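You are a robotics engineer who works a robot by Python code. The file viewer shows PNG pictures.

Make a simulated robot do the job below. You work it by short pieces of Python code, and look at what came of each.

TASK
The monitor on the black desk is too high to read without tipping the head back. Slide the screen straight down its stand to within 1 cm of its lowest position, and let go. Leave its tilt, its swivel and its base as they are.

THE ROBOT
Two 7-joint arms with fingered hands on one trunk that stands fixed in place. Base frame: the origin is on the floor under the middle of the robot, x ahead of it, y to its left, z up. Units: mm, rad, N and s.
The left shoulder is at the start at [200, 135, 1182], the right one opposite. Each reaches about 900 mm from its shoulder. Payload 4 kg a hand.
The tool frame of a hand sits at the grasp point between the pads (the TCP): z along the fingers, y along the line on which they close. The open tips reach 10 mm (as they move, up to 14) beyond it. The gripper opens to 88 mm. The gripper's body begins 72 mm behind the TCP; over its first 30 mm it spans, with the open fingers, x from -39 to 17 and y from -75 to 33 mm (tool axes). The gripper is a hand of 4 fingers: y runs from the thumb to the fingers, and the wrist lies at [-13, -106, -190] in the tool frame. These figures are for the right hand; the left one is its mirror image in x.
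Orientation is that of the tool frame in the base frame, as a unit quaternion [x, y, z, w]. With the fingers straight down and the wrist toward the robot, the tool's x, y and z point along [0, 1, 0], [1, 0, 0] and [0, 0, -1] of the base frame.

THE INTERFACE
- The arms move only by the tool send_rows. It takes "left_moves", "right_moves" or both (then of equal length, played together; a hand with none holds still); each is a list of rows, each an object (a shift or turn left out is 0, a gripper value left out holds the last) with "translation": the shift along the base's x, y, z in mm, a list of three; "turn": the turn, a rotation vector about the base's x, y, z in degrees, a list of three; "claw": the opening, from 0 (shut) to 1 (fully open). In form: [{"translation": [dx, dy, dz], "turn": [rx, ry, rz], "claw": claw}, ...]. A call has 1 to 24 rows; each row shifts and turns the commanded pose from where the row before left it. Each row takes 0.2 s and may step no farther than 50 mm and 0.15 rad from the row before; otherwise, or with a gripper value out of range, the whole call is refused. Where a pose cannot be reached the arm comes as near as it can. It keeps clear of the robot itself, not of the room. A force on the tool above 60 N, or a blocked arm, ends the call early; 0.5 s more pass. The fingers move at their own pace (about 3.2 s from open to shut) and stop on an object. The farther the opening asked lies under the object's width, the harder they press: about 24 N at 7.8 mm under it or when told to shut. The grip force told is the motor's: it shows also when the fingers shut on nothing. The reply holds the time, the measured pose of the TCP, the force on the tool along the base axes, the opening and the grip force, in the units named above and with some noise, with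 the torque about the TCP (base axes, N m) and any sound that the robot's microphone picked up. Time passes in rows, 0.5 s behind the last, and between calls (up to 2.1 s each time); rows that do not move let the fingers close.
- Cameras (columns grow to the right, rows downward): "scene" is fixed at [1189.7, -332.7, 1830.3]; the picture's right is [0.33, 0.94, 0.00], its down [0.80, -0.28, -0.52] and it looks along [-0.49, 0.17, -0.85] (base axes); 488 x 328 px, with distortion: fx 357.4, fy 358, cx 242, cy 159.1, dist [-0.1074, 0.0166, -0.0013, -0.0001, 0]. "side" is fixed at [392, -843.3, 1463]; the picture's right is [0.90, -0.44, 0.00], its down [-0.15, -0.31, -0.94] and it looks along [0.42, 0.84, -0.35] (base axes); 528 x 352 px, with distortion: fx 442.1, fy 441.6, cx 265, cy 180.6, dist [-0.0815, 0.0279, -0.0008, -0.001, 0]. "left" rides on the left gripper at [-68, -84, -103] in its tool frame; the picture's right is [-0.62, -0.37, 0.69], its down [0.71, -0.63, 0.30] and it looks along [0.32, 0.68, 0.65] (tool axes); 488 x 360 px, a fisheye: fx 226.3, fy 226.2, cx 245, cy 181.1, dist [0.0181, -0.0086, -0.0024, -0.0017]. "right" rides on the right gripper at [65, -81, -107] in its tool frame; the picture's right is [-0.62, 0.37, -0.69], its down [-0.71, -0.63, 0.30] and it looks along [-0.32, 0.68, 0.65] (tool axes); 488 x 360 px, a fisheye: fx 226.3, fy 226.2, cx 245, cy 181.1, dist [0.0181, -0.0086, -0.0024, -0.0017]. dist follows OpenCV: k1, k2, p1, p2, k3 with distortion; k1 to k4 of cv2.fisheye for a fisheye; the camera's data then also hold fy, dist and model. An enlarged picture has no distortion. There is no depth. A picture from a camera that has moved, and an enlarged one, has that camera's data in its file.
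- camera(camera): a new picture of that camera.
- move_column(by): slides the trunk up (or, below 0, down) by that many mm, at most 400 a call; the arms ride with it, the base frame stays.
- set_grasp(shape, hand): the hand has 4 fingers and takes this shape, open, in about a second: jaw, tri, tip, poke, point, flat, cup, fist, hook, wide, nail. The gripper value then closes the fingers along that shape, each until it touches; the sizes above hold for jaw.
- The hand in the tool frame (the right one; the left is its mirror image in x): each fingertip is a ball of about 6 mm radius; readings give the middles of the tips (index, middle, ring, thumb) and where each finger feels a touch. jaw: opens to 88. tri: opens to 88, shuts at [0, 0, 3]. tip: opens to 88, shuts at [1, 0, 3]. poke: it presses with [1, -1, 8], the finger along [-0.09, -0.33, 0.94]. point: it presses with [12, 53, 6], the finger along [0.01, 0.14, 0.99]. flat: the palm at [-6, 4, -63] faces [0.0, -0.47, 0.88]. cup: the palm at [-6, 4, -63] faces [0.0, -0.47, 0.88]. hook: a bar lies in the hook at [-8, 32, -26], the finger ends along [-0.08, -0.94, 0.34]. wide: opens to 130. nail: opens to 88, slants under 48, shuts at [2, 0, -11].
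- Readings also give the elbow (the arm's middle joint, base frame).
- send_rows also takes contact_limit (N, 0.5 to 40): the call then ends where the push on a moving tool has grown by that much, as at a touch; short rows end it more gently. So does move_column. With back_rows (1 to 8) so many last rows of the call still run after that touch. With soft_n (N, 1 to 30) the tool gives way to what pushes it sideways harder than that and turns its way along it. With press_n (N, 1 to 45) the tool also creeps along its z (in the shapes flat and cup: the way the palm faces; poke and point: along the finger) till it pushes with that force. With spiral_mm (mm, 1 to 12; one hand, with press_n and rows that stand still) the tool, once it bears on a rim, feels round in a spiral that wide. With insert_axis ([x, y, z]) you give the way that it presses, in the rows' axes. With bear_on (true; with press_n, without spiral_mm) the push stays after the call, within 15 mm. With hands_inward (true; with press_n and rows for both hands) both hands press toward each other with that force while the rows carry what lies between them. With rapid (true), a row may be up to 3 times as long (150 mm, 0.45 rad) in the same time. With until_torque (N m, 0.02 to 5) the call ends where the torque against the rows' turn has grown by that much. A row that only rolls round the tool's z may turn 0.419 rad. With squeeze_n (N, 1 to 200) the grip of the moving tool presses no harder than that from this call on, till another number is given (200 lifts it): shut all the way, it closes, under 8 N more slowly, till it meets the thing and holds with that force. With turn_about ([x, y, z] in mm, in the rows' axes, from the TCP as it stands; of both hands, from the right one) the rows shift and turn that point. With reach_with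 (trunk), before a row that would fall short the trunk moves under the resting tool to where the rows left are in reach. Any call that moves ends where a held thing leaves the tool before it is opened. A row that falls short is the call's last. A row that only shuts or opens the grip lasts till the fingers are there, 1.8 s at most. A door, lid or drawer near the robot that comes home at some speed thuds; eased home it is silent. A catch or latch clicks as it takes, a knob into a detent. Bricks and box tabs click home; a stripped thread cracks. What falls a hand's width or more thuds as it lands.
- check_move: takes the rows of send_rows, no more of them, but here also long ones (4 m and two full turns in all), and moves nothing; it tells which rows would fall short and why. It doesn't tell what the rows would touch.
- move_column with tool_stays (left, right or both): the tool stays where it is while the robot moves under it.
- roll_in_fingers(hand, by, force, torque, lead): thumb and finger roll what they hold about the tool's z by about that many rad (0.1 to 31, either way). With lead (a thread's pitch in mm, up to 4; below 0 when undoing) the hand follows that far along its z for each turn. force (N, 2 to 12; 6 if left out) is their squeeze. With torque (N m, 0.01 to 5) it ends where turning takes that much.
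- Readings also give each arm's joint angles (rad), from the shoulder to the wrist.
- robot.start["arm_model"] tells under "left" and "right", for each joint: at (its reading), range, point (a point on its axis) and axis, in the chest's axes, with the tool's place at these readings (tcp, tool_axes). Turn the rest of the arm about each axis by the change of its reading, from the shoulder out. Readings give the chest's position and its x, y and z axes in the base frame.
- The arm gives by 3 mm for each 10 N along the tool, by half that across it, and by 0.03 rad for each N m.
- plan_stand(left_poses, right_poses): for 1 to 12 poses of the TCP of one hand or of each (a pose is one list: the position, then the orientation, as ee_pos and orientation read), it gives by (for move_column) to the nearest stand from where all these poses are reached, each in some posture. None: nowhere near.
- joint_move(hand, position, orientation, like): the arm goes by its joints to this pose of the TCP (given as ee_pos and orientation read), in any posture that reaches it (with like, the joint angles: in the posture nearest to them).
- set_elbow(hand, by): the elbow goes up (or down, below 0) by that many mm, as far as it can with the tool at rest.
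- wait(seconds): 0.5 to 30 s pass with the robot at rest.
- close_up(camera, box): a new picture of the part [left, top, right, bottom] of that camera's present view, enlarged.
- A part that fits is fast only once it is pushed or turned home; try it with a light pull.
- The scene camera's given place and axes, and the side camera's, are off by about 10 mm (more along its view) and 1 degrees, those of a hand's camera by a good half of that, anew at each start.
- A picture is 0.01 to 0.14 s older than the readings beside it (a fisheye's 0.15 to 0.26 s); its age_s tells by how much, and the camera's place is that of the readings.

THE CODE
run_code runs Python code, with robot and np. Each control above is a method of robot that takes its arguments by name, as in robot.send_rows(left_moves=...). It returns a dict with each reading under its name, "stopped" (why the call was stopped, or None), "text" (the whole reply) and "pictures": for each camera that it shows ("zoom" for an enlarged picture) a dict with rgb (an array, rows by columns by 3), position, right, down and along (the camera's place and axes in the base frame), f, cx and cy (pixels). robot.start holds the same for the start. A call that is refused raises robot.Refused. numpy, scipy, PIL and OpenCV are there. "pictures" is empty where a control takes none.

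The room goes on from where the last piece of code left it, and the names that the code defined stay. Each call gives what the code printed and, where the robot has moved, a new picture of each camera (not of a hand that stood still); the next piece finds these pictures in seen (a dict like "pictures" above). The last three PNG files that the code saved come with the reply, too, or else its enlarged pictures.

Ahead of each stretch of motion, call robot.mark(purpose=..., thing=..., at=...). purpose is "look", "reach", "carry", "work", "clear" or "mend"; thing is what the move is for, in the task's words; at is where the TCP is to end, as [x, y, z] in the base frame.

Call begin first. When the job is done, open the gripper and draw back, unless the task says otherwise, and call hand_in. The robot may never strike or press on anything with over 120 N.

Request:
begin()

```text
The code runs in /workdir/runs/start0.
clock: 0.0
left_ee_pos: [610.2, 83.8, 1256.1]
left_orientation: [0.707, 0.707, 0.0, -0.001]
left_contact_force: [0.5, 0.0, 0.3]
left_wrist_torque: [0.0, 0.05, 0.0]
left_opening: 87.8
left_gripper_force: 0.0
left_shape: jaw
left_fingertips: [[-5.0, 48.8, 2.0], [8.7, 50.1, 2.6], [23.8, 50.6, -0.6], [-0.9, -49.9, 1.1]]
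left_joint angles: [-0.019, -0.105, 0.101, 2.096, -0.129, 0.511, 0.215]
left_elbow: [201.1, 130.1, 1545.9]
right_ee_pos: [491.9, -326.4, 1256.1]
right_orientation: [0.707, 0.707, -0.001, -0.001]
right_contact_force: [0.5, 0.2, -0.7]
right_wrist_torque: [0.01, -0.02, 0.0]
right_opening: 87.7
right_gripper_force: 0.0
right_shape: jaw
right_fingertips: [[5.0, 49.4, 2.1], [-9.4, 50.0, 3.1], [-23.1, 50.0, 0.7], [-0.2, -50.6, 0.8]]
right_joint angles: [0.777, -0.188, -0.049, 2.176, 0.651, 0.798, -1.208]
right_elbow: [174.4, -113.2, 1542.7]
trunk travel left (down, up): [-637.0, 133.0]
chest position: [200.9, -0.4, 1179.6]
chest axes: [[1.0, 0.0, -0.0011], [0.0, 1.0, 0.0001], [0.0011, -0.0001, 1.0]]
at 0 s; pictures: scene, right, left, side
```

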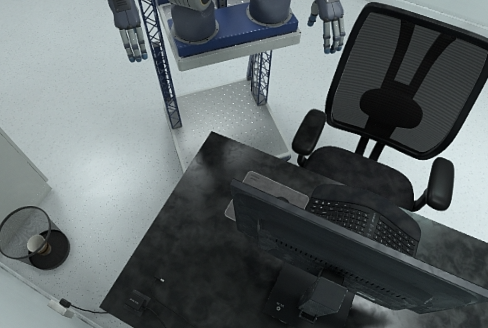

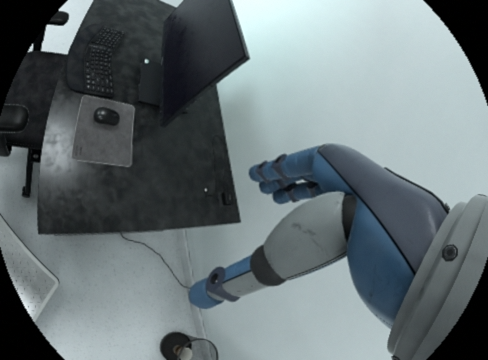

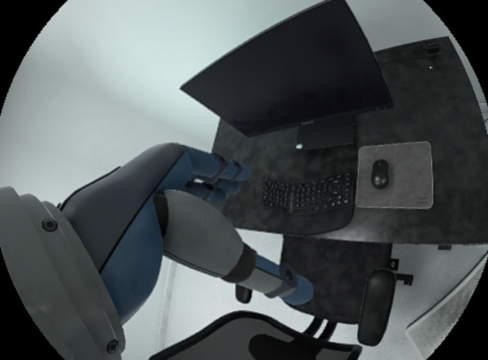

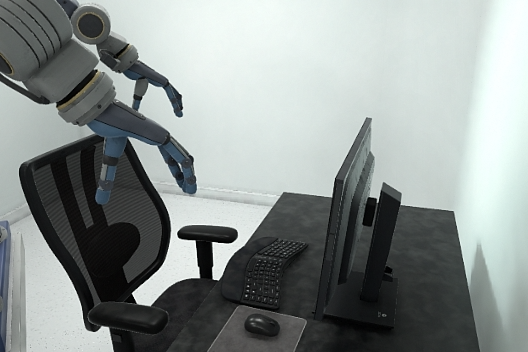

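```python
from PIL import Image
import cv2
S=robot.start
print(S.keys())
for k,p in S['pictures'].items():
    print(k,{a:(b if a!='rgb' else b.shape) for a,b in p.items()})
print(S['arm_model'])
z1=robot.close_up(camera='side',box=[280,100,460,340])['pictures']['zoom']
z2=robot.close_up(camera='scene',box=[210,150,488,328])['pictures']['zoom']
for z in (z1,z2): print({a:(b if a!='rgb' else b.shape) for a,b in z.items()})
```

```text
dict_keys(['stopped', 'text', 'clock', 'left_ee_pos', 'left_orientation', 'left_contact_force', 'left_wrist_torque', 'left_opening', 'left_gripper_force', 'left_shape', 'left_fingertips', 'left_joint angles', 'left_elbow', 'right_ee_pos', 'right_orientation', 'right_contact_force', 'right_wrist_torque', 'right_opening', 'right_gripper_force', 'right_shape', 'right_fingertips', 'right_joint angles', 'right_elbow', 'trunk travel left (down, up)', 'chest position', 'chest axes', 'pictures', 'arm_model'])
scene {'position': array([1189.7, -332.7, 1830.3]), 'right': array([0.3285, 0.9445, 0.    ]), 'down': array([ 0.8046, -0.2798, -0.5238]), 'along': array([-0.4947,  0.1721, -0.8519]), 'f': 357.4, 'cx': 242.0, 'cy': 159.1, 'fy': 358.0, 'dist': array([-1.074e-01,  1.660e-02, -1.300e-03, -1.000e-04,  0.000e+00]), 'model': 'radial', 'age_s': 0.108, 'rgb': (328, 488, 3)}
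right {'position': array([ 410.8, -261.8, 1362.4]), 'right': array([ 0.3696, -0.6204,  0.6918]), 'down': array([-0.6306, -0.7142, -0.3036]), 'along': array([ 0.6824, -0.324 , -0.6552]), 'f': 226.3, 'cx': 245.0, 'cy': 181.1, 'fy': 226.2, 'dist': array([ 0.0181, -0.0086, -0.0024, -0.0017]), 'model': 'fisheye', 'age_s': 0.252, 'rgb': (360, 488, 3)}
left {'position': array([ 527. ,   14.9, 1359.8]), 'right': array([-0.37  , -0.6198, -0.692 ]), 'down': array([-0.631 ,  0.7144, -0.3025]), 'along': array([ 0.6819,  0.3247, -0.6555]), 'f': 226.3, 'cx': 245.0, 'cy': 181.1, 'fy': 226.2, 'dist': array([ 0.0181, -0.0086, -0.0024, -0.0017]), 'model': 'fisheye', 'age_s': 0.163, 'rgb': (360, 488, 3)}
side {'position': array([ 392. , -843.3, 1463. ]), 'right': array([ 0.8966, -0.4429,  0.    ]), 'down': array([-0.1545, -0.3127, -0.9372]), 'along': array([ 0.4151,  0.8403, -0.3488]), 'f': 442.1, 'cx': 265.0, 'cy': 180.6, 'fy': 441.6, 'dist': array([-0.0815,  0.0279, -0.0008, -0.001 ,  0.    ]), 'model': 'radial', 'age_s': 0.111, 'rgb': (352, 528, 3)}
{'left': {'at': [-0.01902, -0.10489, 0.10053, 2.09544, -0.12898, 0.51225, 0.21398], 'range': [[-2.16421, 2.16421], [-1.46608, 2.05949], [-2.56563, 2.56563], [0.03491, 2.56563], [-2.86234, 2.86234], [-2.00713, 2.00713], [-3.00197, 3.00197]], 'point': [[-1.1, 135.1, -149.5], [-1.2, 135.1, 0.5], [-12.7, 135.4, 108.0], [-2.8, 131.5, 362.7], [104.9, 118.7, 354.9], [302.1, 96.1, 266.5], [344.3, 96.1, 210.6]], 'axis': [[-0.0011, 0.0001, 1.0], [0.0189, 0.9998, -0.0001], [0.1058, -0.0021, -0.9944], [0.1187, 0.9929, 0.0105], [-0.9075, 0.1041, 0.407], [0.1695, 0.9772, 0.1279], [-0.6026, 0.0, 0.798]], 'slides': [False, False, False, False, False, False, False], 'tcp': [408.2, 83.4, 76.8], 'tool_axes': [[0.0, 1.0, -0.0001], [1.0, 0.0, 0.001], [0.001, -0.0001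, -1.0]]}, 'right': {'at': [0.77667, -0.18919, -0.04939, 2.17712, 0.65153, 0.79709, -1.20707], 'range': [[-2.16421, 2.16421], [-1.46608, 2.05949], [-2.56563, 2.56563], [0.03491, 2.56563], [-2.86234, 2.86234], [-2.00713, 2.00713], [-3.00197, 3.00197]], 'point': [[-1.1, -134.9, -149.5], [-1.2, -134.9, 0.5], [-15.9, -120.6, 106.7], [-25.4, -114.0, 361.4], [48.3, -193.7, 353.9], [183.8, -339.1, 266.0], [225.9, -339.2, 210.1]], 'axis': [[0.0011, -0.0001, -1.0], [0.7009, 0.7133, 0.0007], [-0.1352, 0.132, 0.982], [0.7346, 0.6784, 0.01], [0.6234, -0.6691, -0.4045], [0.7465, 0.3555, 0.5625], [0.602, -0.0007, -0.7985]], 'slides': [False, False, False, False, False, False, False], 'tcp': [289.8, -326.7, 76.2], 'tool_axes': [[0.0007, 1.0, -0.0003], [1.0, -0.0007, 0.0003], [0.0003, -0.0003, -1.0]]}}
{'position': array([ 392. , -843.3, 1463. ]), 'right': array([ 0.8966, -0.4429,  0.    ]), 'down': array([-0.1545, -0.3127, -0.9372]), 'along': array([ 0.4151,  0.8403, -0.3488]), 'f': 636.4, 'cx': 123.9, 'cy': 118.1, 'age_s': 0.111, 'rgb': (354, 528, 3)}
{'position': array([1189.7, -332.7, 1830.3]), 'right': array([0.3285, 0.9445, 0.    ]), 'down': array([ 0.8046, -0.2798, -0.5238]), 'along': array([-0.4947,  0.1721, -0.8519]), 'f': 581.6, 'cx': 53.4, 'cy': 26.7, 'age_s': 0.108, 'rgb': (327, 488, 3)}
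at 0 s; pictures: 002_zoom.png, 003_zoom.png
```

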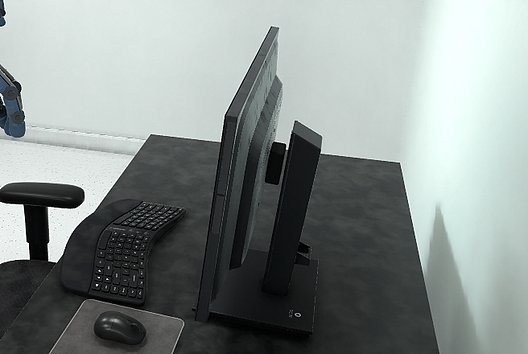

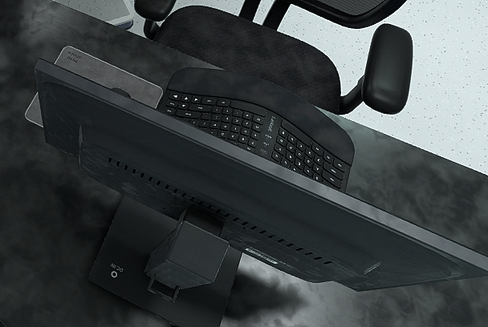

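```python
def show(z,name,scale=2,gamma=0.6):
    a=z['rgb'].astype(np.float32)/255
    a=(a**gamma*255).astype(np.uint8)
    im=Image.fromarray(a).resize((a.shape[1]*scale,a.shape[0]*scale),Image.BICUBIC)
    im.save(name)
def zoom(cam,box):
    return robot.close_up(camera=cam,box=box)['pictures']['zoom']
zs=zoom('side',[300,105,420,225]); show(zs,'a.png')
zs2=zoom('side',[300,220,420,340]); show(zs2,'b.png')
zl=zoom('left',[170,0,410,170]); show(zl,'c.png')
for z in (zs,zs2,zl): print({a:(b if a!='rgb' else b.shape) for a,b in z.items()})
```

```text
{'position': array([ 392. , -843.3, 1463. ]), 'right': array([ 0.8966, -0.4429,  0.    ]), 'down': array([-0.1545, -0.3127, -0.9372]), 'along': array([ 0.4151,  0.8403, -0.3488]), 'f': 1287.6, 'cx': -15.7, 'cy': 222.9, 'age_s': 0.111, 'rgb': (354, 528, 3)}
{'position': array([ 392. , -843.3, 1463. ]), 'right': array([ 0.8966, -0.4429,  0.    ]), 'down': array([-0.1545, -0.3127, -0.9372]), 'along': array([ 0.4151,  0.8403, -0.3488]), 'f': 1267.0, 'cx': -13.4, 'cy': -113.4, 'age_s': 0.111, 'rgb': (354, 528, 3)}
{'position': array([ 527. ,   14.9, 1359.8]), 'right': array([-0.37  , -0.6198, -0.692 ]), 'down': array([-0.631 ,  0.7144, -0.3025]), 'along': array([ 0.6819,  0.3247, -0.6555]), 'f': 286.2, 'cx': 127.0, 'cy': 449.0, 'age_s': 0.163, 'rgb': (488, 488, 3)}
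at 0 s; pictures: a.png, b.png, c.png
```

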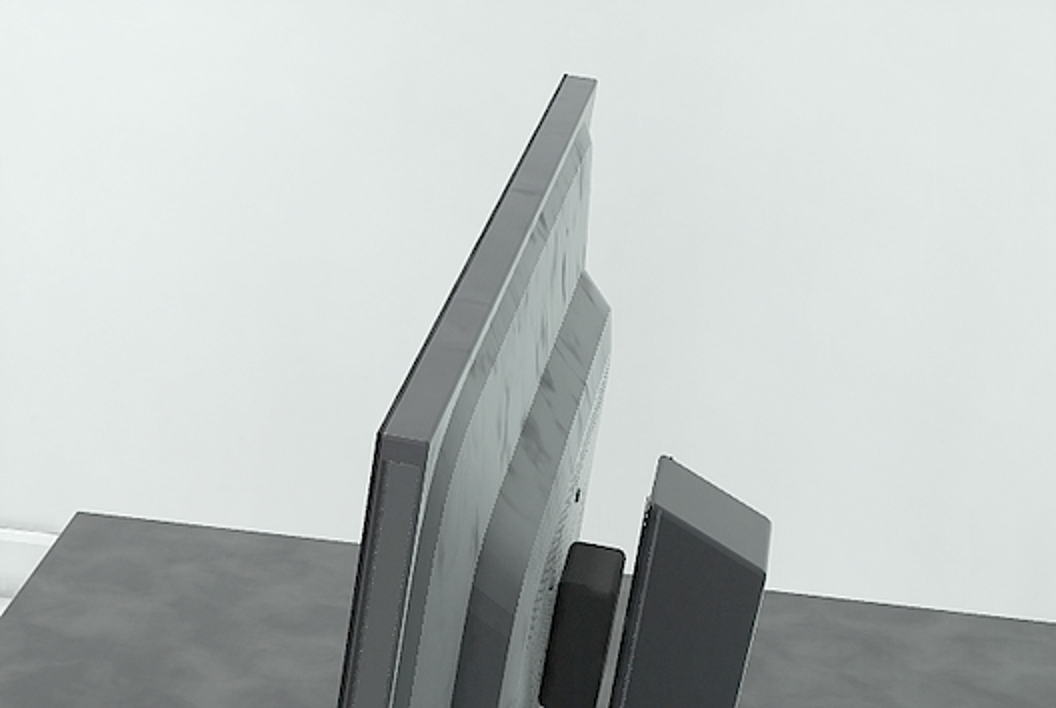

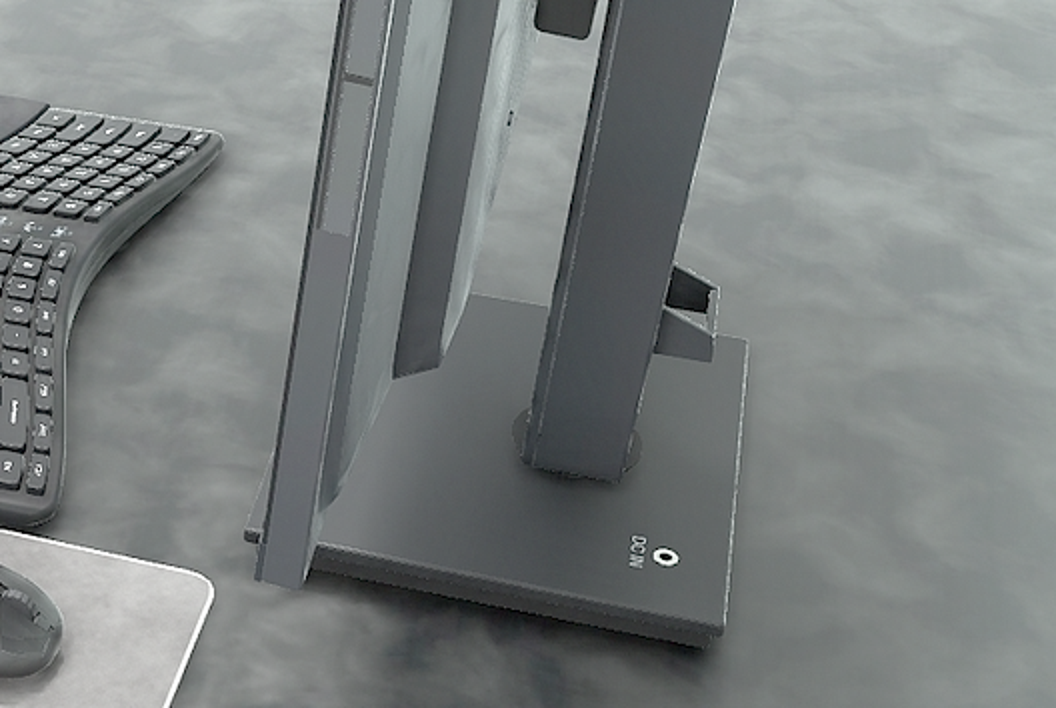

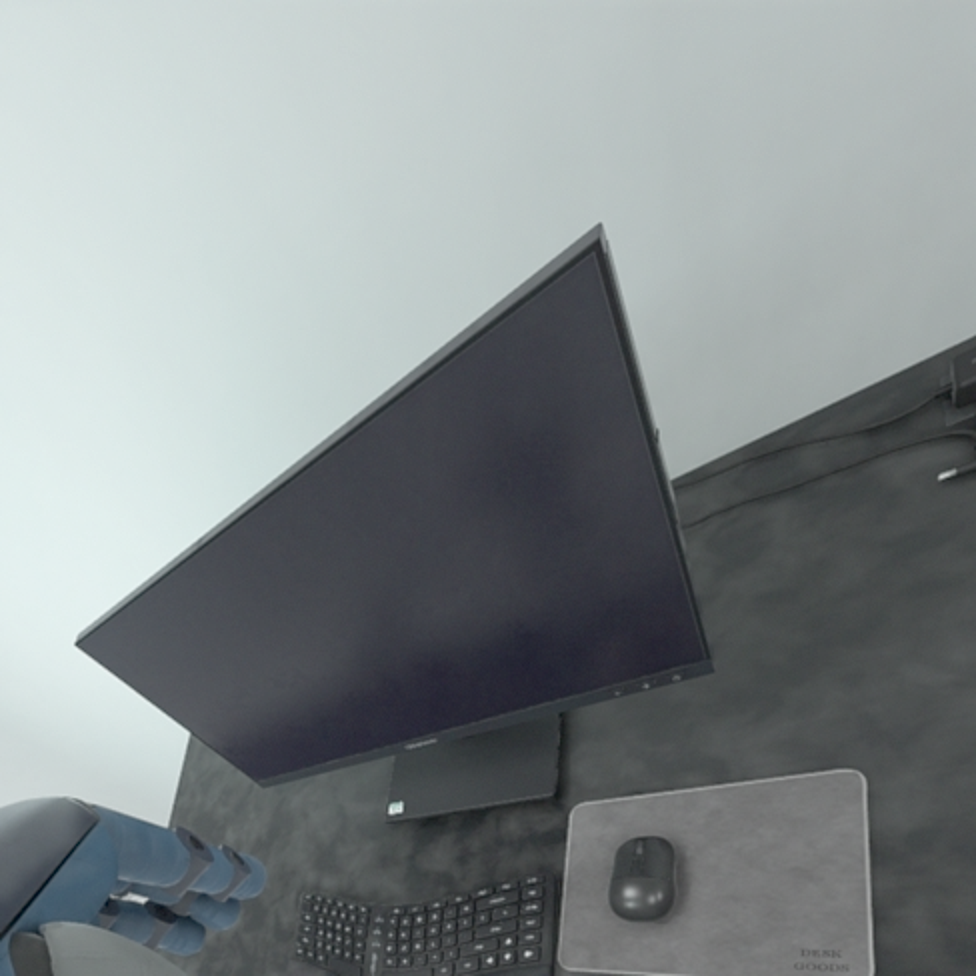

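```python
zr=zoom('right',[110,0,270,140]); show(zr,'a.png')
zc=zoom('scene',[220,165,380,275]); show(zc,'b.png')
zc2=zoom('scene',[260,220,488,328]); show(zc2,'c.png')
for z in (zr,zc,zc2): print({a:(b if a!='rgb' else b.shape) for a,b in z.items()})
```

```text
{'position': array([ 410.8, -261.8, 1362.4]), 'right': array([ 0.3696, -0.6204,  0.6918]), 'down': array([-0.6306, -0.7142, -0.3036]), 'along': array([ 0.6824, -0.324 , -0.6552]), 'f': 461.5, 'cx': 422.5, 'cy': 570.0, 'age_s': 0.252, 'rgb': (488, 488, 3)}
{'position': array([1189.7, -332.7, 1830.3]), 'right': array([0.3285, 0.9445, 0.    ]), 'down': array([ 0.8046, -0.2798, -0.5238]), 'along': array([-0.4947,  0.1721, -0.8519]), 'f': 1032.2, 'cx': 70.9, 'cy': -17.1, 'age_s': 0.108, 'rgb': (327, 488, 3)}
{'position': array([1189.7, -332.7, 1830.3]), 'right': array([0.3285, 0.9445, 0.    ]), 'down': array([ 0.8046, -0.2798, -0.5238]), 'along': array([-0.4947,  0.1721, -0.8519]), 'f': 700.8, 'cx': -35.7, 'cy': -34.9, 'age_s': 0.108, 'rgb': (327, 488, 3)}
at 0 s; pictures: a.png, b.png, c.png
```

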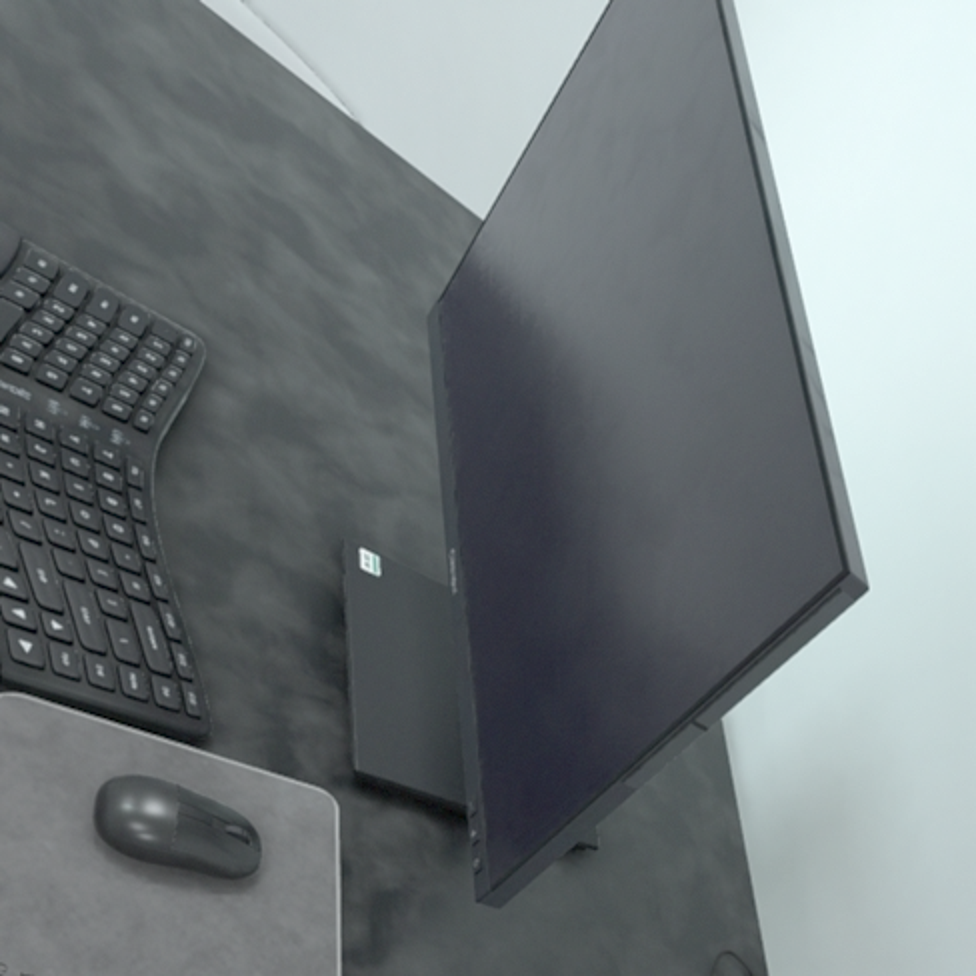

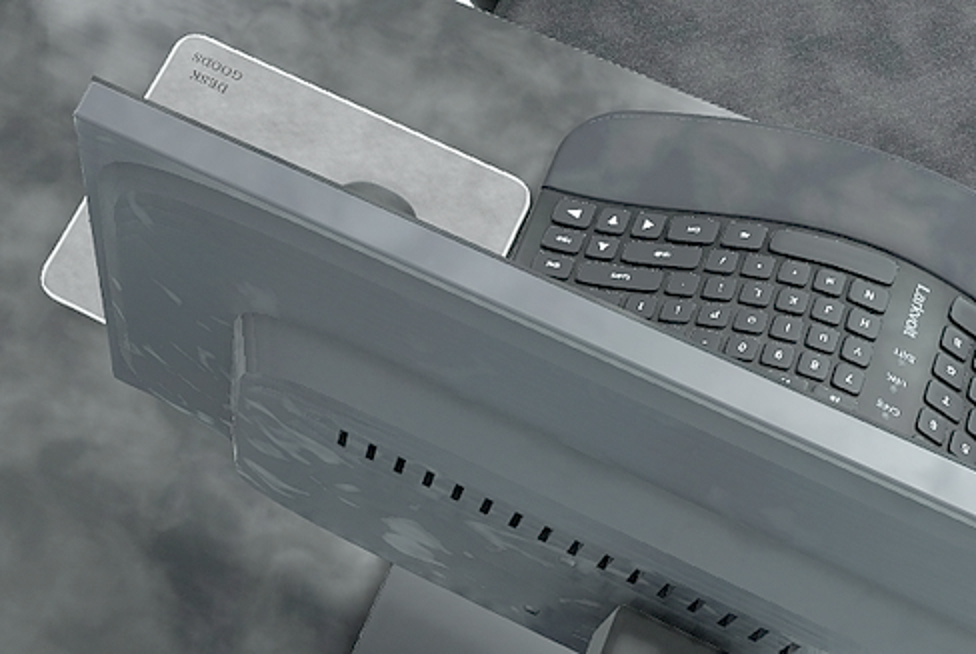

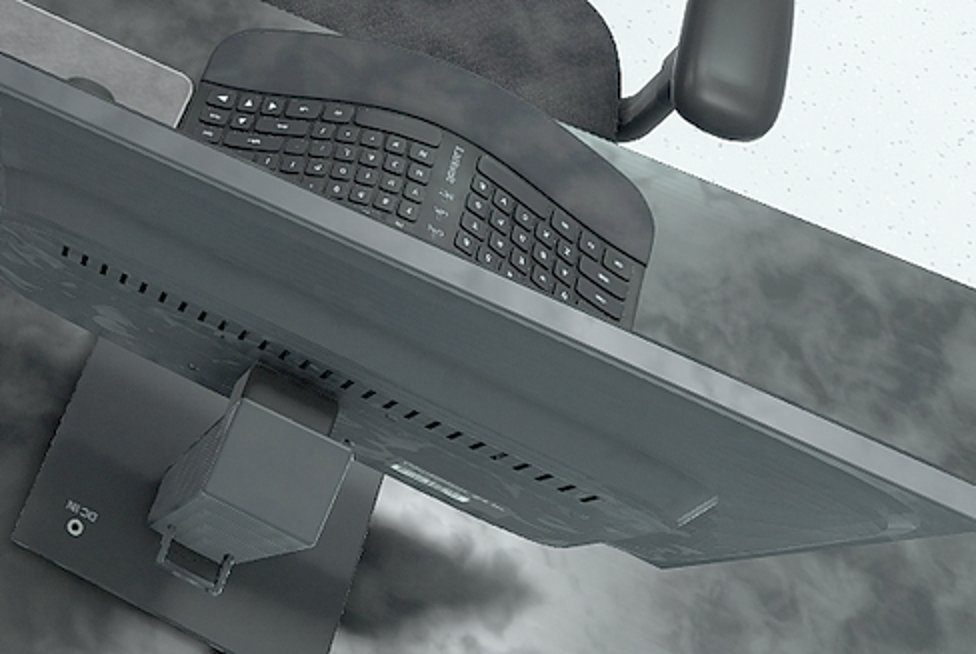

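```python
def ray(z,u,v,scale=2):
    u=(u+0.5)/scale-0.5; v=(v+0.5)/scale-0.5
    d=z['right']*(u-z['cx'])/z['f']+z['down']*(v-z['cy'])/z['f']+z['along']
    return np.array(z['position'],float), d/np.linalg.norm(d)
def tri(rs):
    A=np.zeros((3,3));b=np.zeros(3)
    for o,d in rs:
        M=np.eye(3)-np.outer(d,d);A+=M;b+=M@o
    p=np.linalg.solve(A,b)
    return p.round(1),[round(float(np.linalg.norm(np.cross(p-o,d))),1) for o,d in rs]
def proj(z,p,scale=2):
    q=np.array(p)-z['position']; w=q@z['along']
    return ((z['cx']+z['f']*(q@z['right'])/w+.5)*scale-.5,(z['cy']+z['f']*(q@z['down'])/w+.5)*scale-.5)
pts={
'TRfront':[ray(zs,378,433),ray(zl,599,238),ray(zr,848,571),ray(zc,93,77)],
'TRback':[ray(zs,430,441),ray(zl,601,223),ray(zr,869,588),ray(zc,75,114)],
'TLfront':[ray(zs,565,74),ray(zl,76,644)],
'BRfront':[ray(zs2,255,580),ray(zl,713,671),ray(zr,477,901)],
'BRback':[ray(zs2,303,588),ray(zr,498,908),ray(zc,114,376)],
'BLfront':[ray(zl,263,787),ray(zr,428,316)],
'baseFR':[ray(zs2,245,530),ray(zl,555,794),ray(zr,356,771)],
'baseFL':[ray(zl,386,819),ray(zr,344,540)],
'baseBR':[ray(zs2,724,628),ray(zc2,12,539)],
'DC':[ray(zs2,665,557),ray(zc2,75,527)],
'coltopFR':[ray(zs,651,503),ray(zc2,241,399)],
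'coltopBR':[ray(zs,765,572),ray(zc2,201,491)],
'coltopBL':[ray(zs,771,520),ray(zc2,314,545)],
'coltopFL':[ray(zs,664,456),ray(zc2,353,450)],
}
P={}
for k,v in pts.items():
    P[k],e=tri(v);print(k,P[k],e)
print(tri(pts['TRfront'][1:3]),tri(pts['BRfront'][1:3]),tri(pts['TRback'][1:3]))
```

```text
TRfront [ 844.4 -220.3 1174.3] [10.1, 7.7, 5.0, 12.1]
TRback [ 856.1 -230.8 1172.6] [10.6, 8.6, 5.5, 12.2]
TLfront [1198.7  139.7 1182.8] [12.7, 12.7]
BRfront [ 824.6 -196.8  856.7] [2.9, 3.3, 0.5]
BRback [ 839.2 -215.   855.9] [6.2, 8.3, 12.5]
BLfront [1169.8  156.7  871.9] [0.1, 0.1]
baseFR [904.3 -67.2 762.9] [4.5, 3.3, 1.4]
baseFL [1049.1   78.9  768.1] [1.8, 1.8]
baseBR [1058.2 -218.5  763.7] [11.1, 11.1]
DC [1065.5 -173.6  765.4] [11.3, 11.3]
coltopFR [1070.  -111.7 1077.9] [11.6, 11.6]
coltopBR [1102.3 -145.4 1055.1] [11.7, 11.7]
coltopBL [1145.3 -101.7 1053.9] [11.4, 11.4]
coltopFL [1112.5  -68.7 1076.6] [10.8, 10.8]
(array([ 840.3, -215. , 1172.5]), [3.0, 3.0]) (array([ 823. , -196.7,  856.5]), [1.9, 1.9]) (array([ 850.3, -224.9, 1171.1]), [3.7, 3.7])
at 0 s; pictures: none, as the robot has not moved
```

```python
zh=zoom('side',[80,60,220,215]); show(zh,'a.png',gamma=0.8)
zh2=zoom('scene',[95,0,175,70]); show(zh2,'b.png',gamma=0.8)
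zh3=zoom('scene',[290,0,370,70]); show(zh3,'c.png',gamma=0.8)
from scipy.spatial.transform import Rotation as Rot
def tips(r,h):
    R=Rot.from_quat(r[h+'_orientation']).as_matrix()
    return np.array(r[h+'_ee_pos'])+np.array(r[h+'_fingertips'])@R.T
for h in ('left','right'):
    for t in tips(S,h):
        print(h,t.round(1),np.round(proj(zh,t)),np.round(proj(zh2,t)),np.round(proj(zh3,t)))
```

```text
left [ 659.    78.8 1254. ] [702. 275.] [2257.  530.] [510. 528.]
left [ 660.3   92.5 1253.4] [696. 270.] [2305.  523.] [558. 521.]
left [ 660.8  107.6 1256.7] [688. 258.] [2359.  502.] [613. 499.]
left [ 560.3   82.9 1255.1] [493. 291.] [2110.  291.] [362. 287.]
right [ 541.3 -321.4 1253.9] [715. 585.] [675. 584.] [-1086.   583.]
right [ 541.9 -335.8 1252.9] [733. 605.] [621. 602.] [-1139.   600.]
right [ 541.9 -349.5 1255.3] [747. 613.] [567. 607.] [-1194.   606.]
right [ 441.3 -326.6 1255.4] [356. 647.] [581. 343.] [-1181.   339.]
at 0 s; pictures: a.png, b.png, c.png
```

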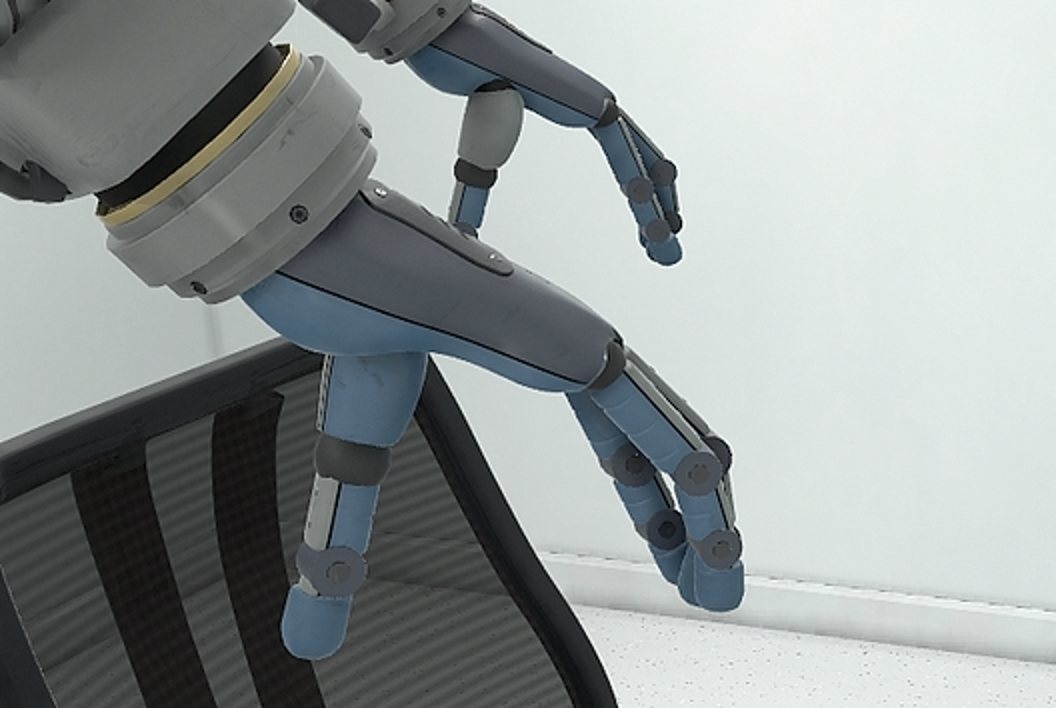

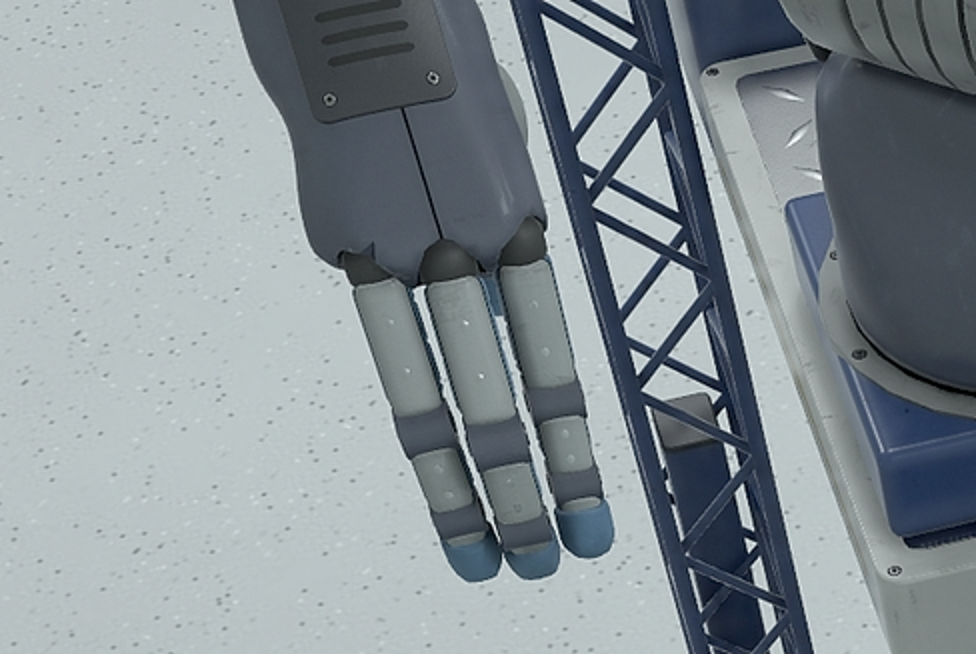

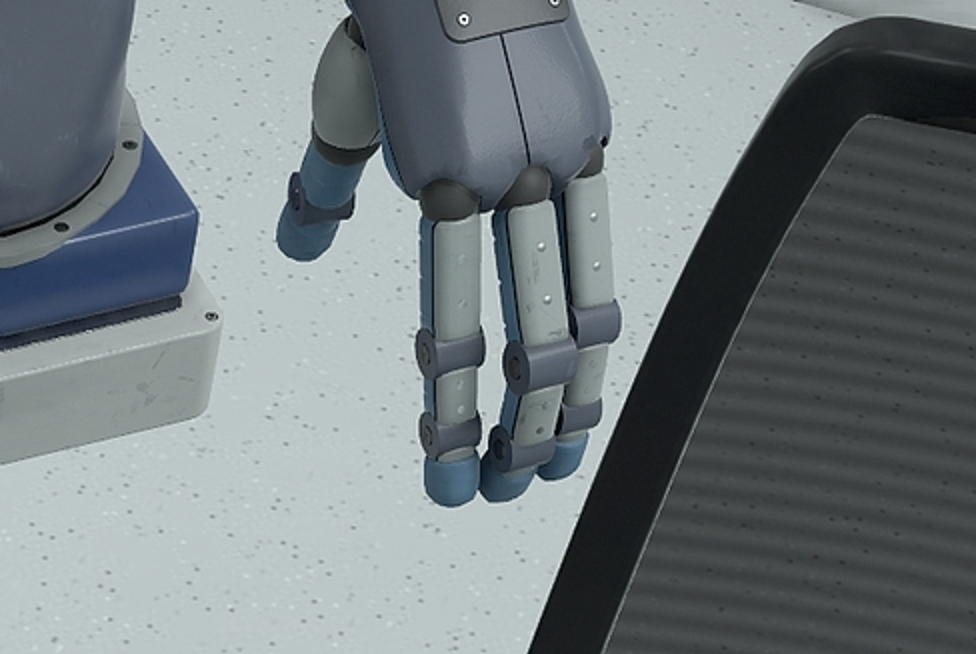

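```python
zrh=zoom('right',[170,140,330,320]); show(zrh,'a.png',gamma=0.7)
zlh=zoom('left',[180,140,330,320]); show(zlh,'b.png',gamma=0.7)
for t in tips(S,'right'): print(np.round(proj(zrh,t)))
for t in tips(S,'left'): print(np.round(proj(zlh,t)))
zs3=zoom('side',[190,170,490,352]); show(zs3,'c.png',gamma=0.7)
```

```text
[517. 162.]
[563. 221.]
[618. 271.]
[247. 758.]
[340. 168.]
[294. 221.]
[231. 273.]
[594. 747.]
at 0 s; pictures: a.png, b.png, c.png
```

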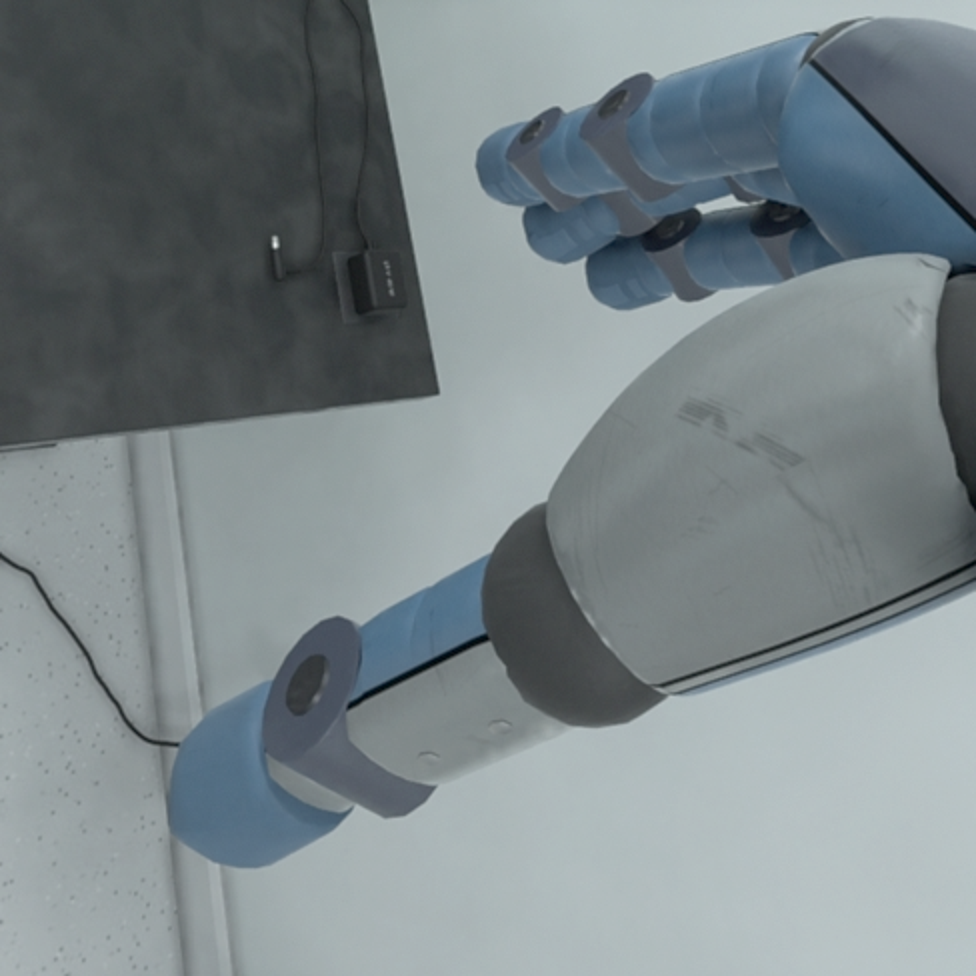

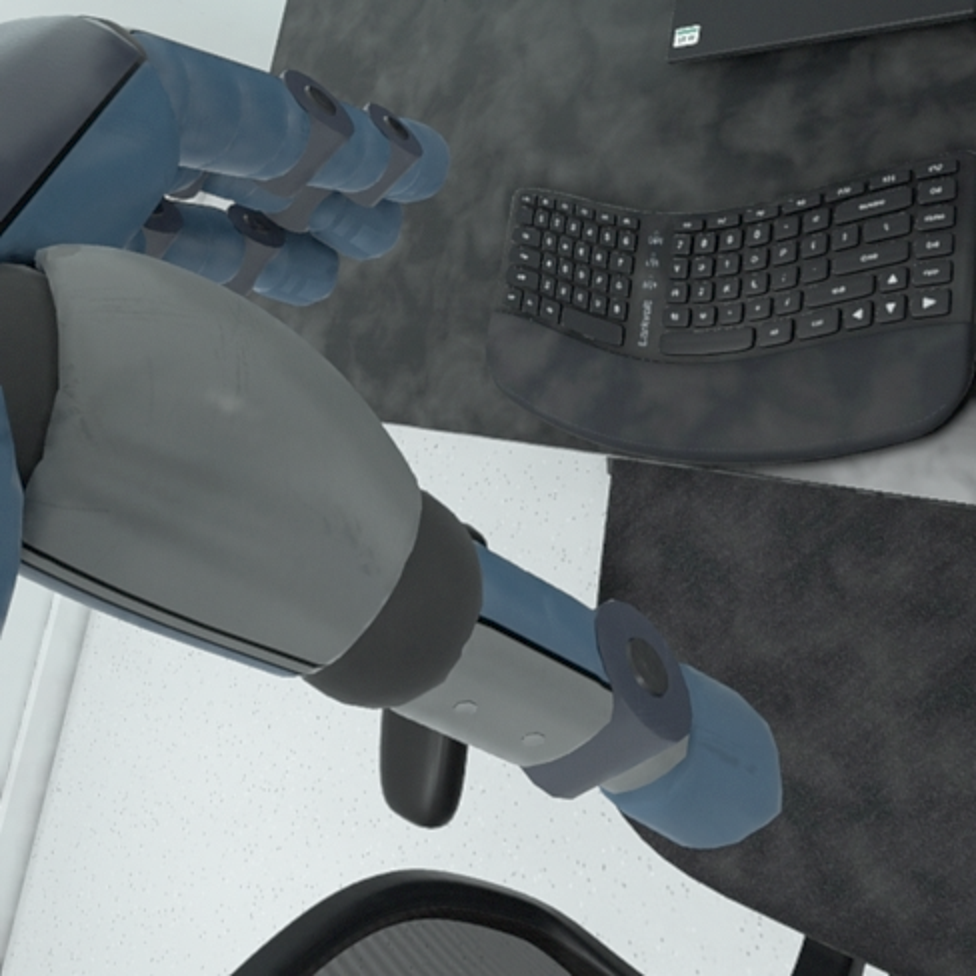

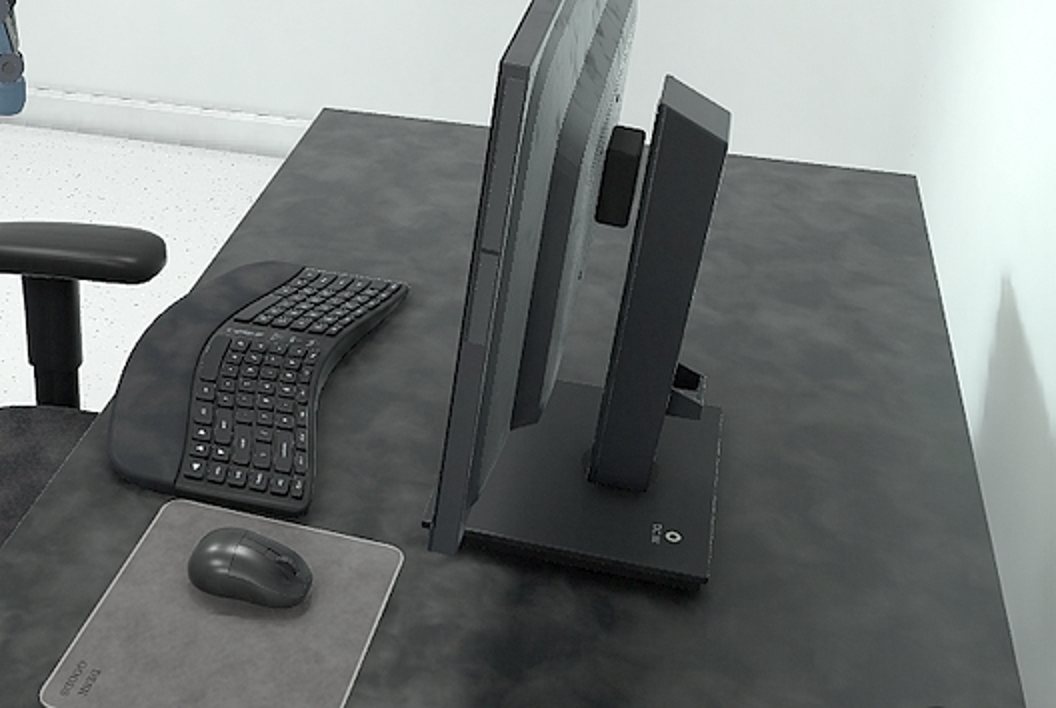

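```python
from scipy.optimize import least_squares
cams=['side','scene','left','right']
def camname(z):
    for c in cams:
        if np.allclose(z['position'],S['pictures'][c]['position'],atol=2): return c
obs={
'TRfront':[(zs,378,433),(zl,599,238),(zr,848,571),(zc,93,77)],
'TRback':[(zs,430,441),(zl,601,223),(zr,869,588),(zc,75,114)],
'TLfront':[(zs,565,74),(zl,76,644)],
'BRfront':[(zs2,255,580),(zl,713,671),(zr,477,901)],
'BRback':[(zs2,303,588),(zr,498,908),(zc,114,376)],
'BLfront':[(zl,263,787),(zr,428,316)],
'baseFR':[(zs2,245,530),(zl,555,794),(zr,356,771)],
'baseFL':[(zl,386,819),(zr,344,540)],
'sticker':[(zl,396,808),(zr,370,562),(zlh,686,37)],
'baseBR':[(zs2,724,628),(zc2,12,539)],
'DC':[(zs2,665,557),(zc2,75,527)],
'coltopFR':[(zs,651,503),(zc2,241,399)],
'coltopBR':[(zs,765,572),(zc2,201,491)],
'coltopBL':[(zs,771,520),(zc2,314,545)],
'coltopFL':[(zs,664,456),(zc2,353,450)],
'keyR':[(zs3,196,467),(zc,574,212),(zlh,929,302),(zr,26,647)],
'keyU':[(zs3,220,452),(zc,602,246),(zlh,892,279),(zr,57,623)],
'keyL':[(zs3,203,432),(zc,648,224),(zlh,858,314),(zr,9,581)],
}
tl,tr=tips(S,'left'),tips(S,'right')
known=[(tr[3],zh,314,630),(tr[2],zh,720,588),(tl[0],zh,665,250),
(tr[0],zh2,586,532),(tr[1],zh2,532,553),(tr[2],zh2,474,556),
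(tl[0],zh3,452,480),(tl[1],zh3,505,476),(tl[2],zh3,560,455),(tl[3],zh3,304,236),
(tr[0],zrh,510,167),(tr[1],zrh,557,228),(tr[2],zrh,620,274),(tr[3],zrh,240,790),
(tl[0],zlh,416,162),(tl[1],zlh,368,222),(tl[2],zlh,304,270),(tl[3],zlh,705,775)]
names=list(obs)
def cproj(z,cp,p):
    R=Rot.from_rotvec(cp[3:]).as_matrix()
    zz=dict(z);zz['position']=z['position']+cp[:3]
    for a in('right','down','along'): zz[a]=R@z[a]
    return np.array(proj(zz,p))
def res(x):
    C={c:x[6*i:6*i+6] for i,c in enumerate(cams)}
    Q={n:x[24+3*i:27+3*i] for i,n in enumerate(names)}
    r=[]
    for n in names:
        for z,u,v in obs[n]: r+=list((cproj(z,C[camname(z)],Q[n])-[u,v])/2)
    for p,z,u,v in known:
        d=np.linalg.norm(p-z['position'])
        r+=list((cproj(z,C[camname(z)],p)-[u,v])/(2*z['f']*2.0/d))
    for c in cams:
        s=1 if c in('side','scene') else .6
        r+=list(C[c][:3]/(8*s))+list(C[c][3:]/(0.014*s))
    r+=[(Q['TRfront'][2]-Q['TLfront'][2])/1,(Q['BRfront'][2]-Q['BLfront'][2])/1,Q['baseFR'][2]-Q['baseFL'][2],Q['baseFR'][2]-Q['baseBR'][2]]
    r+=list((Q['TLfront']-Q['TRfront']-Q['BLfront']+Q['BRfront'])/1)
    return np.array(r)
x0=np.concatenate([np.zeros(24)]+[tri([ray(*o) for o in obs[n]])[0] for n in names])
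sol=least_squares(res,x0,x_scale='jac',loss='soft_l1')
x=sol.x
C={c:x[6*i:6*i+6] for i,c in enumerate(cams)}
Q={n:x[24+3*i:27+3*i] for i,n in enumerate(names)}
for c in cams: print(c,C[c][:3].round(1),np.degrees(C[c][3:]).round(2))
for n in names: print(n,Q[n].round(1))
print(np.round(sol.fun,1))
e=Q['TLfront']-Q['TRfront'];print(np.linalg.norm(e),np.degrees(np.arctan2(e[1],e[0])))
e=Q['baseFL']-Q['baseFR'];print(np.linalg.norm(e),np.degrees(np.arctan2(e[1],e[0])))
e=Q['baseBR']-Q['baseFR'];print(np.linalg.norm(e),np.degrees(np.arctan2(e[1],e[0])))
e=Q['TRfront']-Q['BRfront'];print(np.linalg.norm(e),np.degrees(np.arctan2(np.hypot(e[0],e[1]),e[2])))
```

```text
side [ 1.3  9.1 -5.6] [-0.45  0.25 -1.06]
scene [ -0.8  14.3 -12.7] [ 0.21 -0.54 -0.14]
left [4.3 6.9 8.6] [ 0.01 -0.19  0.24]
right [2.6 0.4 0. ] [ 0.14 -0.11 -0.43]
TRfront [ 858.6 -216.6 1170.3]
TRback [ 870.3 -227.2 1168.9]
TLfront [1243.4  158.9 1170.3]
BRfront [ 840.6 -196.9  842.5]
BRback [ 853.  -208.6  841.8]
BLfront [1225.5  178.8  842.7]
baseFR [928.3 -61.7 740.2]
baseFL [1086.7   93.1  740.2]
sticker [1092.6   72.6  739. ]
baseBR [1073.  -207.9  739.9]
DC [1081.  -162.4  741.4]
coltopFR [1083.6 -102.3 1062.5]
coltopBR [1116.1 -136.1 1038.7]
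coltopBL [1159.7  -92.9 1037.4]
coltopFL [1126.8  -60.  1061.1]
keyR [810.1  83.4 735.3]
keyU [835.   89.  738.3]
keyL [832.2 118.5 739.8]
[ 0.4 -0.1  0.7  0.4  0.1 -0.1  0.  -0.2 -0.6  0.2 -0.4 -0.5  0.2  0.1
  0.2  0.4  0.1  0.  -0.8  0.3  0.4 -0.8  0.4  0.3 -0.4  0.4 -0.7  0.2
  1.3 -0.2  0.1  0.3  0.2  0.5  0.   0.4 -0.   0.7 -0.4 -0.1 -0.  -0.5
  0.6  1.2  0.5 -0.3 -0.2  0.2 -0.1  0.1  0.  -0.2  0.2 -0.2 -0.1 -0.3
  0.1  0.   0.1 -0.2  0.6  0.2  0.4 -0.8  0.4  0.2  0.3 -0.5 -0.4 -0.2
 -0.3  0.5 -0.6 -0.2 -0.4  0.7 -0.1  0.1 -0.3  0.3  0.1 -0.1 -0.2 -0.4
  0.4 -0.2  0.3 -0.2 -0.  -0.3 -0.4  0.6 -0.5 -0.  -0.1  0.2 -0.2 -0.2
 -0.1  0.1  0.3 -0.3 -0.4  0.4  0.3  0.1  0.   0.2 -0.  -0.3  0.2 -0.
  0.1  0.1 -0.5 -0.3 -0.3 -0.4  0.1  0.1  0.   0.1  0.  -0.1 -0.6  0.3
 -0.  -0.6 -0.3  0.6 -0.3 -0.  -0.3  0.3 -0.  -1.6  0.2  1.1 -0.7 -0.6
  0.3 -1.3 -0.1  1.8 -1.6  0.3 -0.7 -0.2  0.9  1.4  1.8  0.  -0.4  0.5
  0.5  0.1  0.   0.3 -0.2 -0.9 -0.  -0.2  0.   0.3 -0.1 -0.2 -0.1]
537.722387239151 44.29624409145941
221.4464350701374 44.3604066758215
205.67174571362722 -45.289635597350554
328.8928030914498 4.657136501514283
at 0 s; pictures: none, as the robot has not moved
```

```python
def corr(z):
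    cp=C[camname(z)];R=Rot.from_rotvec(cp[3:]).as_matrix()
    zz=dict(z);zz['position']=z['position']+cp[:3]
    for a in('right','down','along'): zz[a]=R@z[a]
    return zz
def onplane(z,u,v,p0,n,scale=2):
    o,d=ray(z,u,v,scale);n=np.array(n,float);return o+d*((np.array(p0)-o)@n)/(d@n)
e=Q['TLfront']-Q['TRfront'];e[2]=0;e/=np.linalg.norm(e);nb=np.array([e[1],-e[0],0])
print('col bottom FR',onplane(corr(zs2),527,463,[0,0,741],[0,0,1]),'BR',onplane(corr(zs2),619,481,[0,0,741],[0,0,1]))
mid=(Q['TLfront']+Q['TRfront'])/2+nb*8;print(mid)
for uv in[(607,153),(638,157),(596,222),(627,227)]:
    p=onplane(corr(zs3),*uv,mid-e*28,e);print('knuckle',(p-mid)@nb,p[2])
R0=Rot.from_quat(S['right_orientation'])
Rdown=Rot.from_matrix(np.array([[0,1,0],[1,0,0],[0,0,-1.]]).T)
pitch=np.arctan2(.47,.88)
palm=np.array([-6,4,-63.])
def Rg(phi): return Rot.from_euler('z',phi,degrees=True)*Rot.from_euler('y',-pitch)*Rdown
print(Rg(0).apply([0,-.47,.88]))
for off,phi in[(40,0),(50,-10),(60,-10),(60,-20),(70,-15),(80,-20),(80,-30)]:
    R=Rg(phi);pc=mid-e*off
    t=pc+[0,0,30]-R.apply(palm)
    rows=[{'translation':list(t-np.array(S['right_ee_pos'])),'turn':list(np.degrees((R*R0.inv()).as_rotvec()))},{'translation':[0,0,-30]},{'translation':[0,0,-50]},{'translation':[0,0,-60]}]
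    w=t+R.apply([-13,-106,-190])
    print(off,phi,t.round(),np.linalg.norm(w-[200,-135,1180]).round(),robot.check_move(right_moves=rows)['text'])
```

```text
col bottom FR [1070.84376862  -80.67043947  741.        ] BR [1099.57913982 -110.72354305  741.        ]
[1056.6003354   -34.57841287 1170.32513855]
knuckle 33.75149534242578 1020.1154047985258
knuckle 55.189617976452276 1020.0501652815308
knuckle 30.348726826794074 965.2562212344405
knuckle 52.28420148611502 964.7302042784711
[ 2.09214161e-18  0.00000000e+00 -9.97647232e-01]
40 0 [1054.  -57. 1143.] 679.0 every row is in reach
right fingertips at the last pose, as now bent (base frame): [[1097.0, -52.0, 1025.0], [1099.0, -66.0, 1025.0], [1097.0, -80.0, 1027.0], [1010.0, -57.0, 979.0]]
50 -10 [1048.  -68. 1143.] 675.0 every row is in reach
right fingertips at the last pose, as now bent (base frame): [[1091.0, -71.0, 1025.0], [1090.0, -85.0, 1025.0], [1086.0, -99.0, 1027.0], [1004.0, -61.0, 979.0]]
60 -10 [1040.  -75. 1143.] 668.0 every row is in reach
right fingertips at the last pose, as now bent (base frame): [[1084.0, -78.0, 1025.0], [1083.0, -92.0, 1025.0], [1079.0, -106.0, 1027.0], [997.0, -68.0, 979.0]]
60 -20 [1040.  -80. 1143.] 677.0 right hand would fall short: row 1 (row 1: the arm would meet the other arm; short by 90.0 mm and 0.087 rad; another posture of the arm reaches the last pose; with reach_with the robot looks for a place from which the rows are in reach)
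right fingertips at the last pose, as now bent (base frame): [[1083.0, -91.0, 1025.0], [1079.0, -104.0, 1025.0], [1073.0, -117.0, 1027.0], [999.0, -65.0, 979.0]]
70 -15 [1033.  -84. 1143.] 664.0 every row is in reach
right fingertips at the last pose, as now bent (base frame): [[1076.0, -91.0, 1025.0], [1074.0, -105.0, 1025.0], [1069.0, -118.0, 1027.0], [990.0, -73.0, 979.0]]
80 -20 [1026.  -94. 1143.] 661.0 right hand would fall short: row 1 (row 1: the arm would meet the other arm; short by 118.0 mm and 0.122 rad; another posture of the arm reaches the last pose; with reach_with the robot looks for a place from which the rows are in reach)
right fingertips at the last pose, as now bent (base frame): [[1068.0, -105.0, 1025.0], [1065.0, -118.0, 1025.0], [1059.0, -131.0, 1027.0], [984.0, -79.0, 979.0]]
80 -30 [1025.  -98. 1143.] 675.0 every row is in reach
right fingertips at the last pose, as now bent (base frame): [[1065.0, -116.0, 1025.0], [1059.0, -129.0, 1025.0], [1051.0, -141.0, 1027.0], [986.0, -77.0, 979.0]]
at 0 s; pictures: scene, side
```

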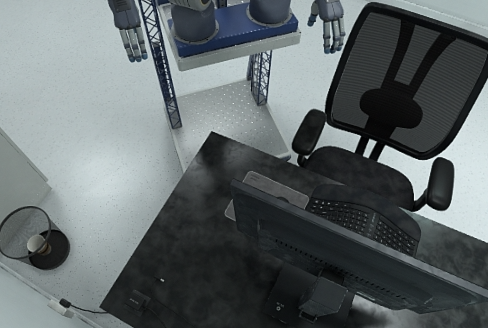

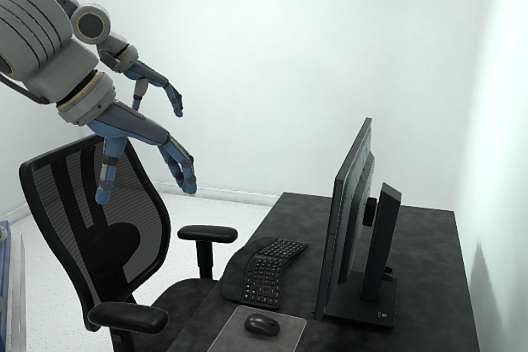

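```python
zk=zoom('side',[345,175,415,245]); show(zk,'a.png',gamma=0.55)
zk2=zoom('side',[340,240,410,310]); show(zk2,'b.png',gamma=0.5)
zall0=zoom('side',[290,105,430,335]); show(zall0,'c.png',gamma=0.55,scale=3)
```

```text
at 0 s; pictures: a.png, b.png, c.png
```

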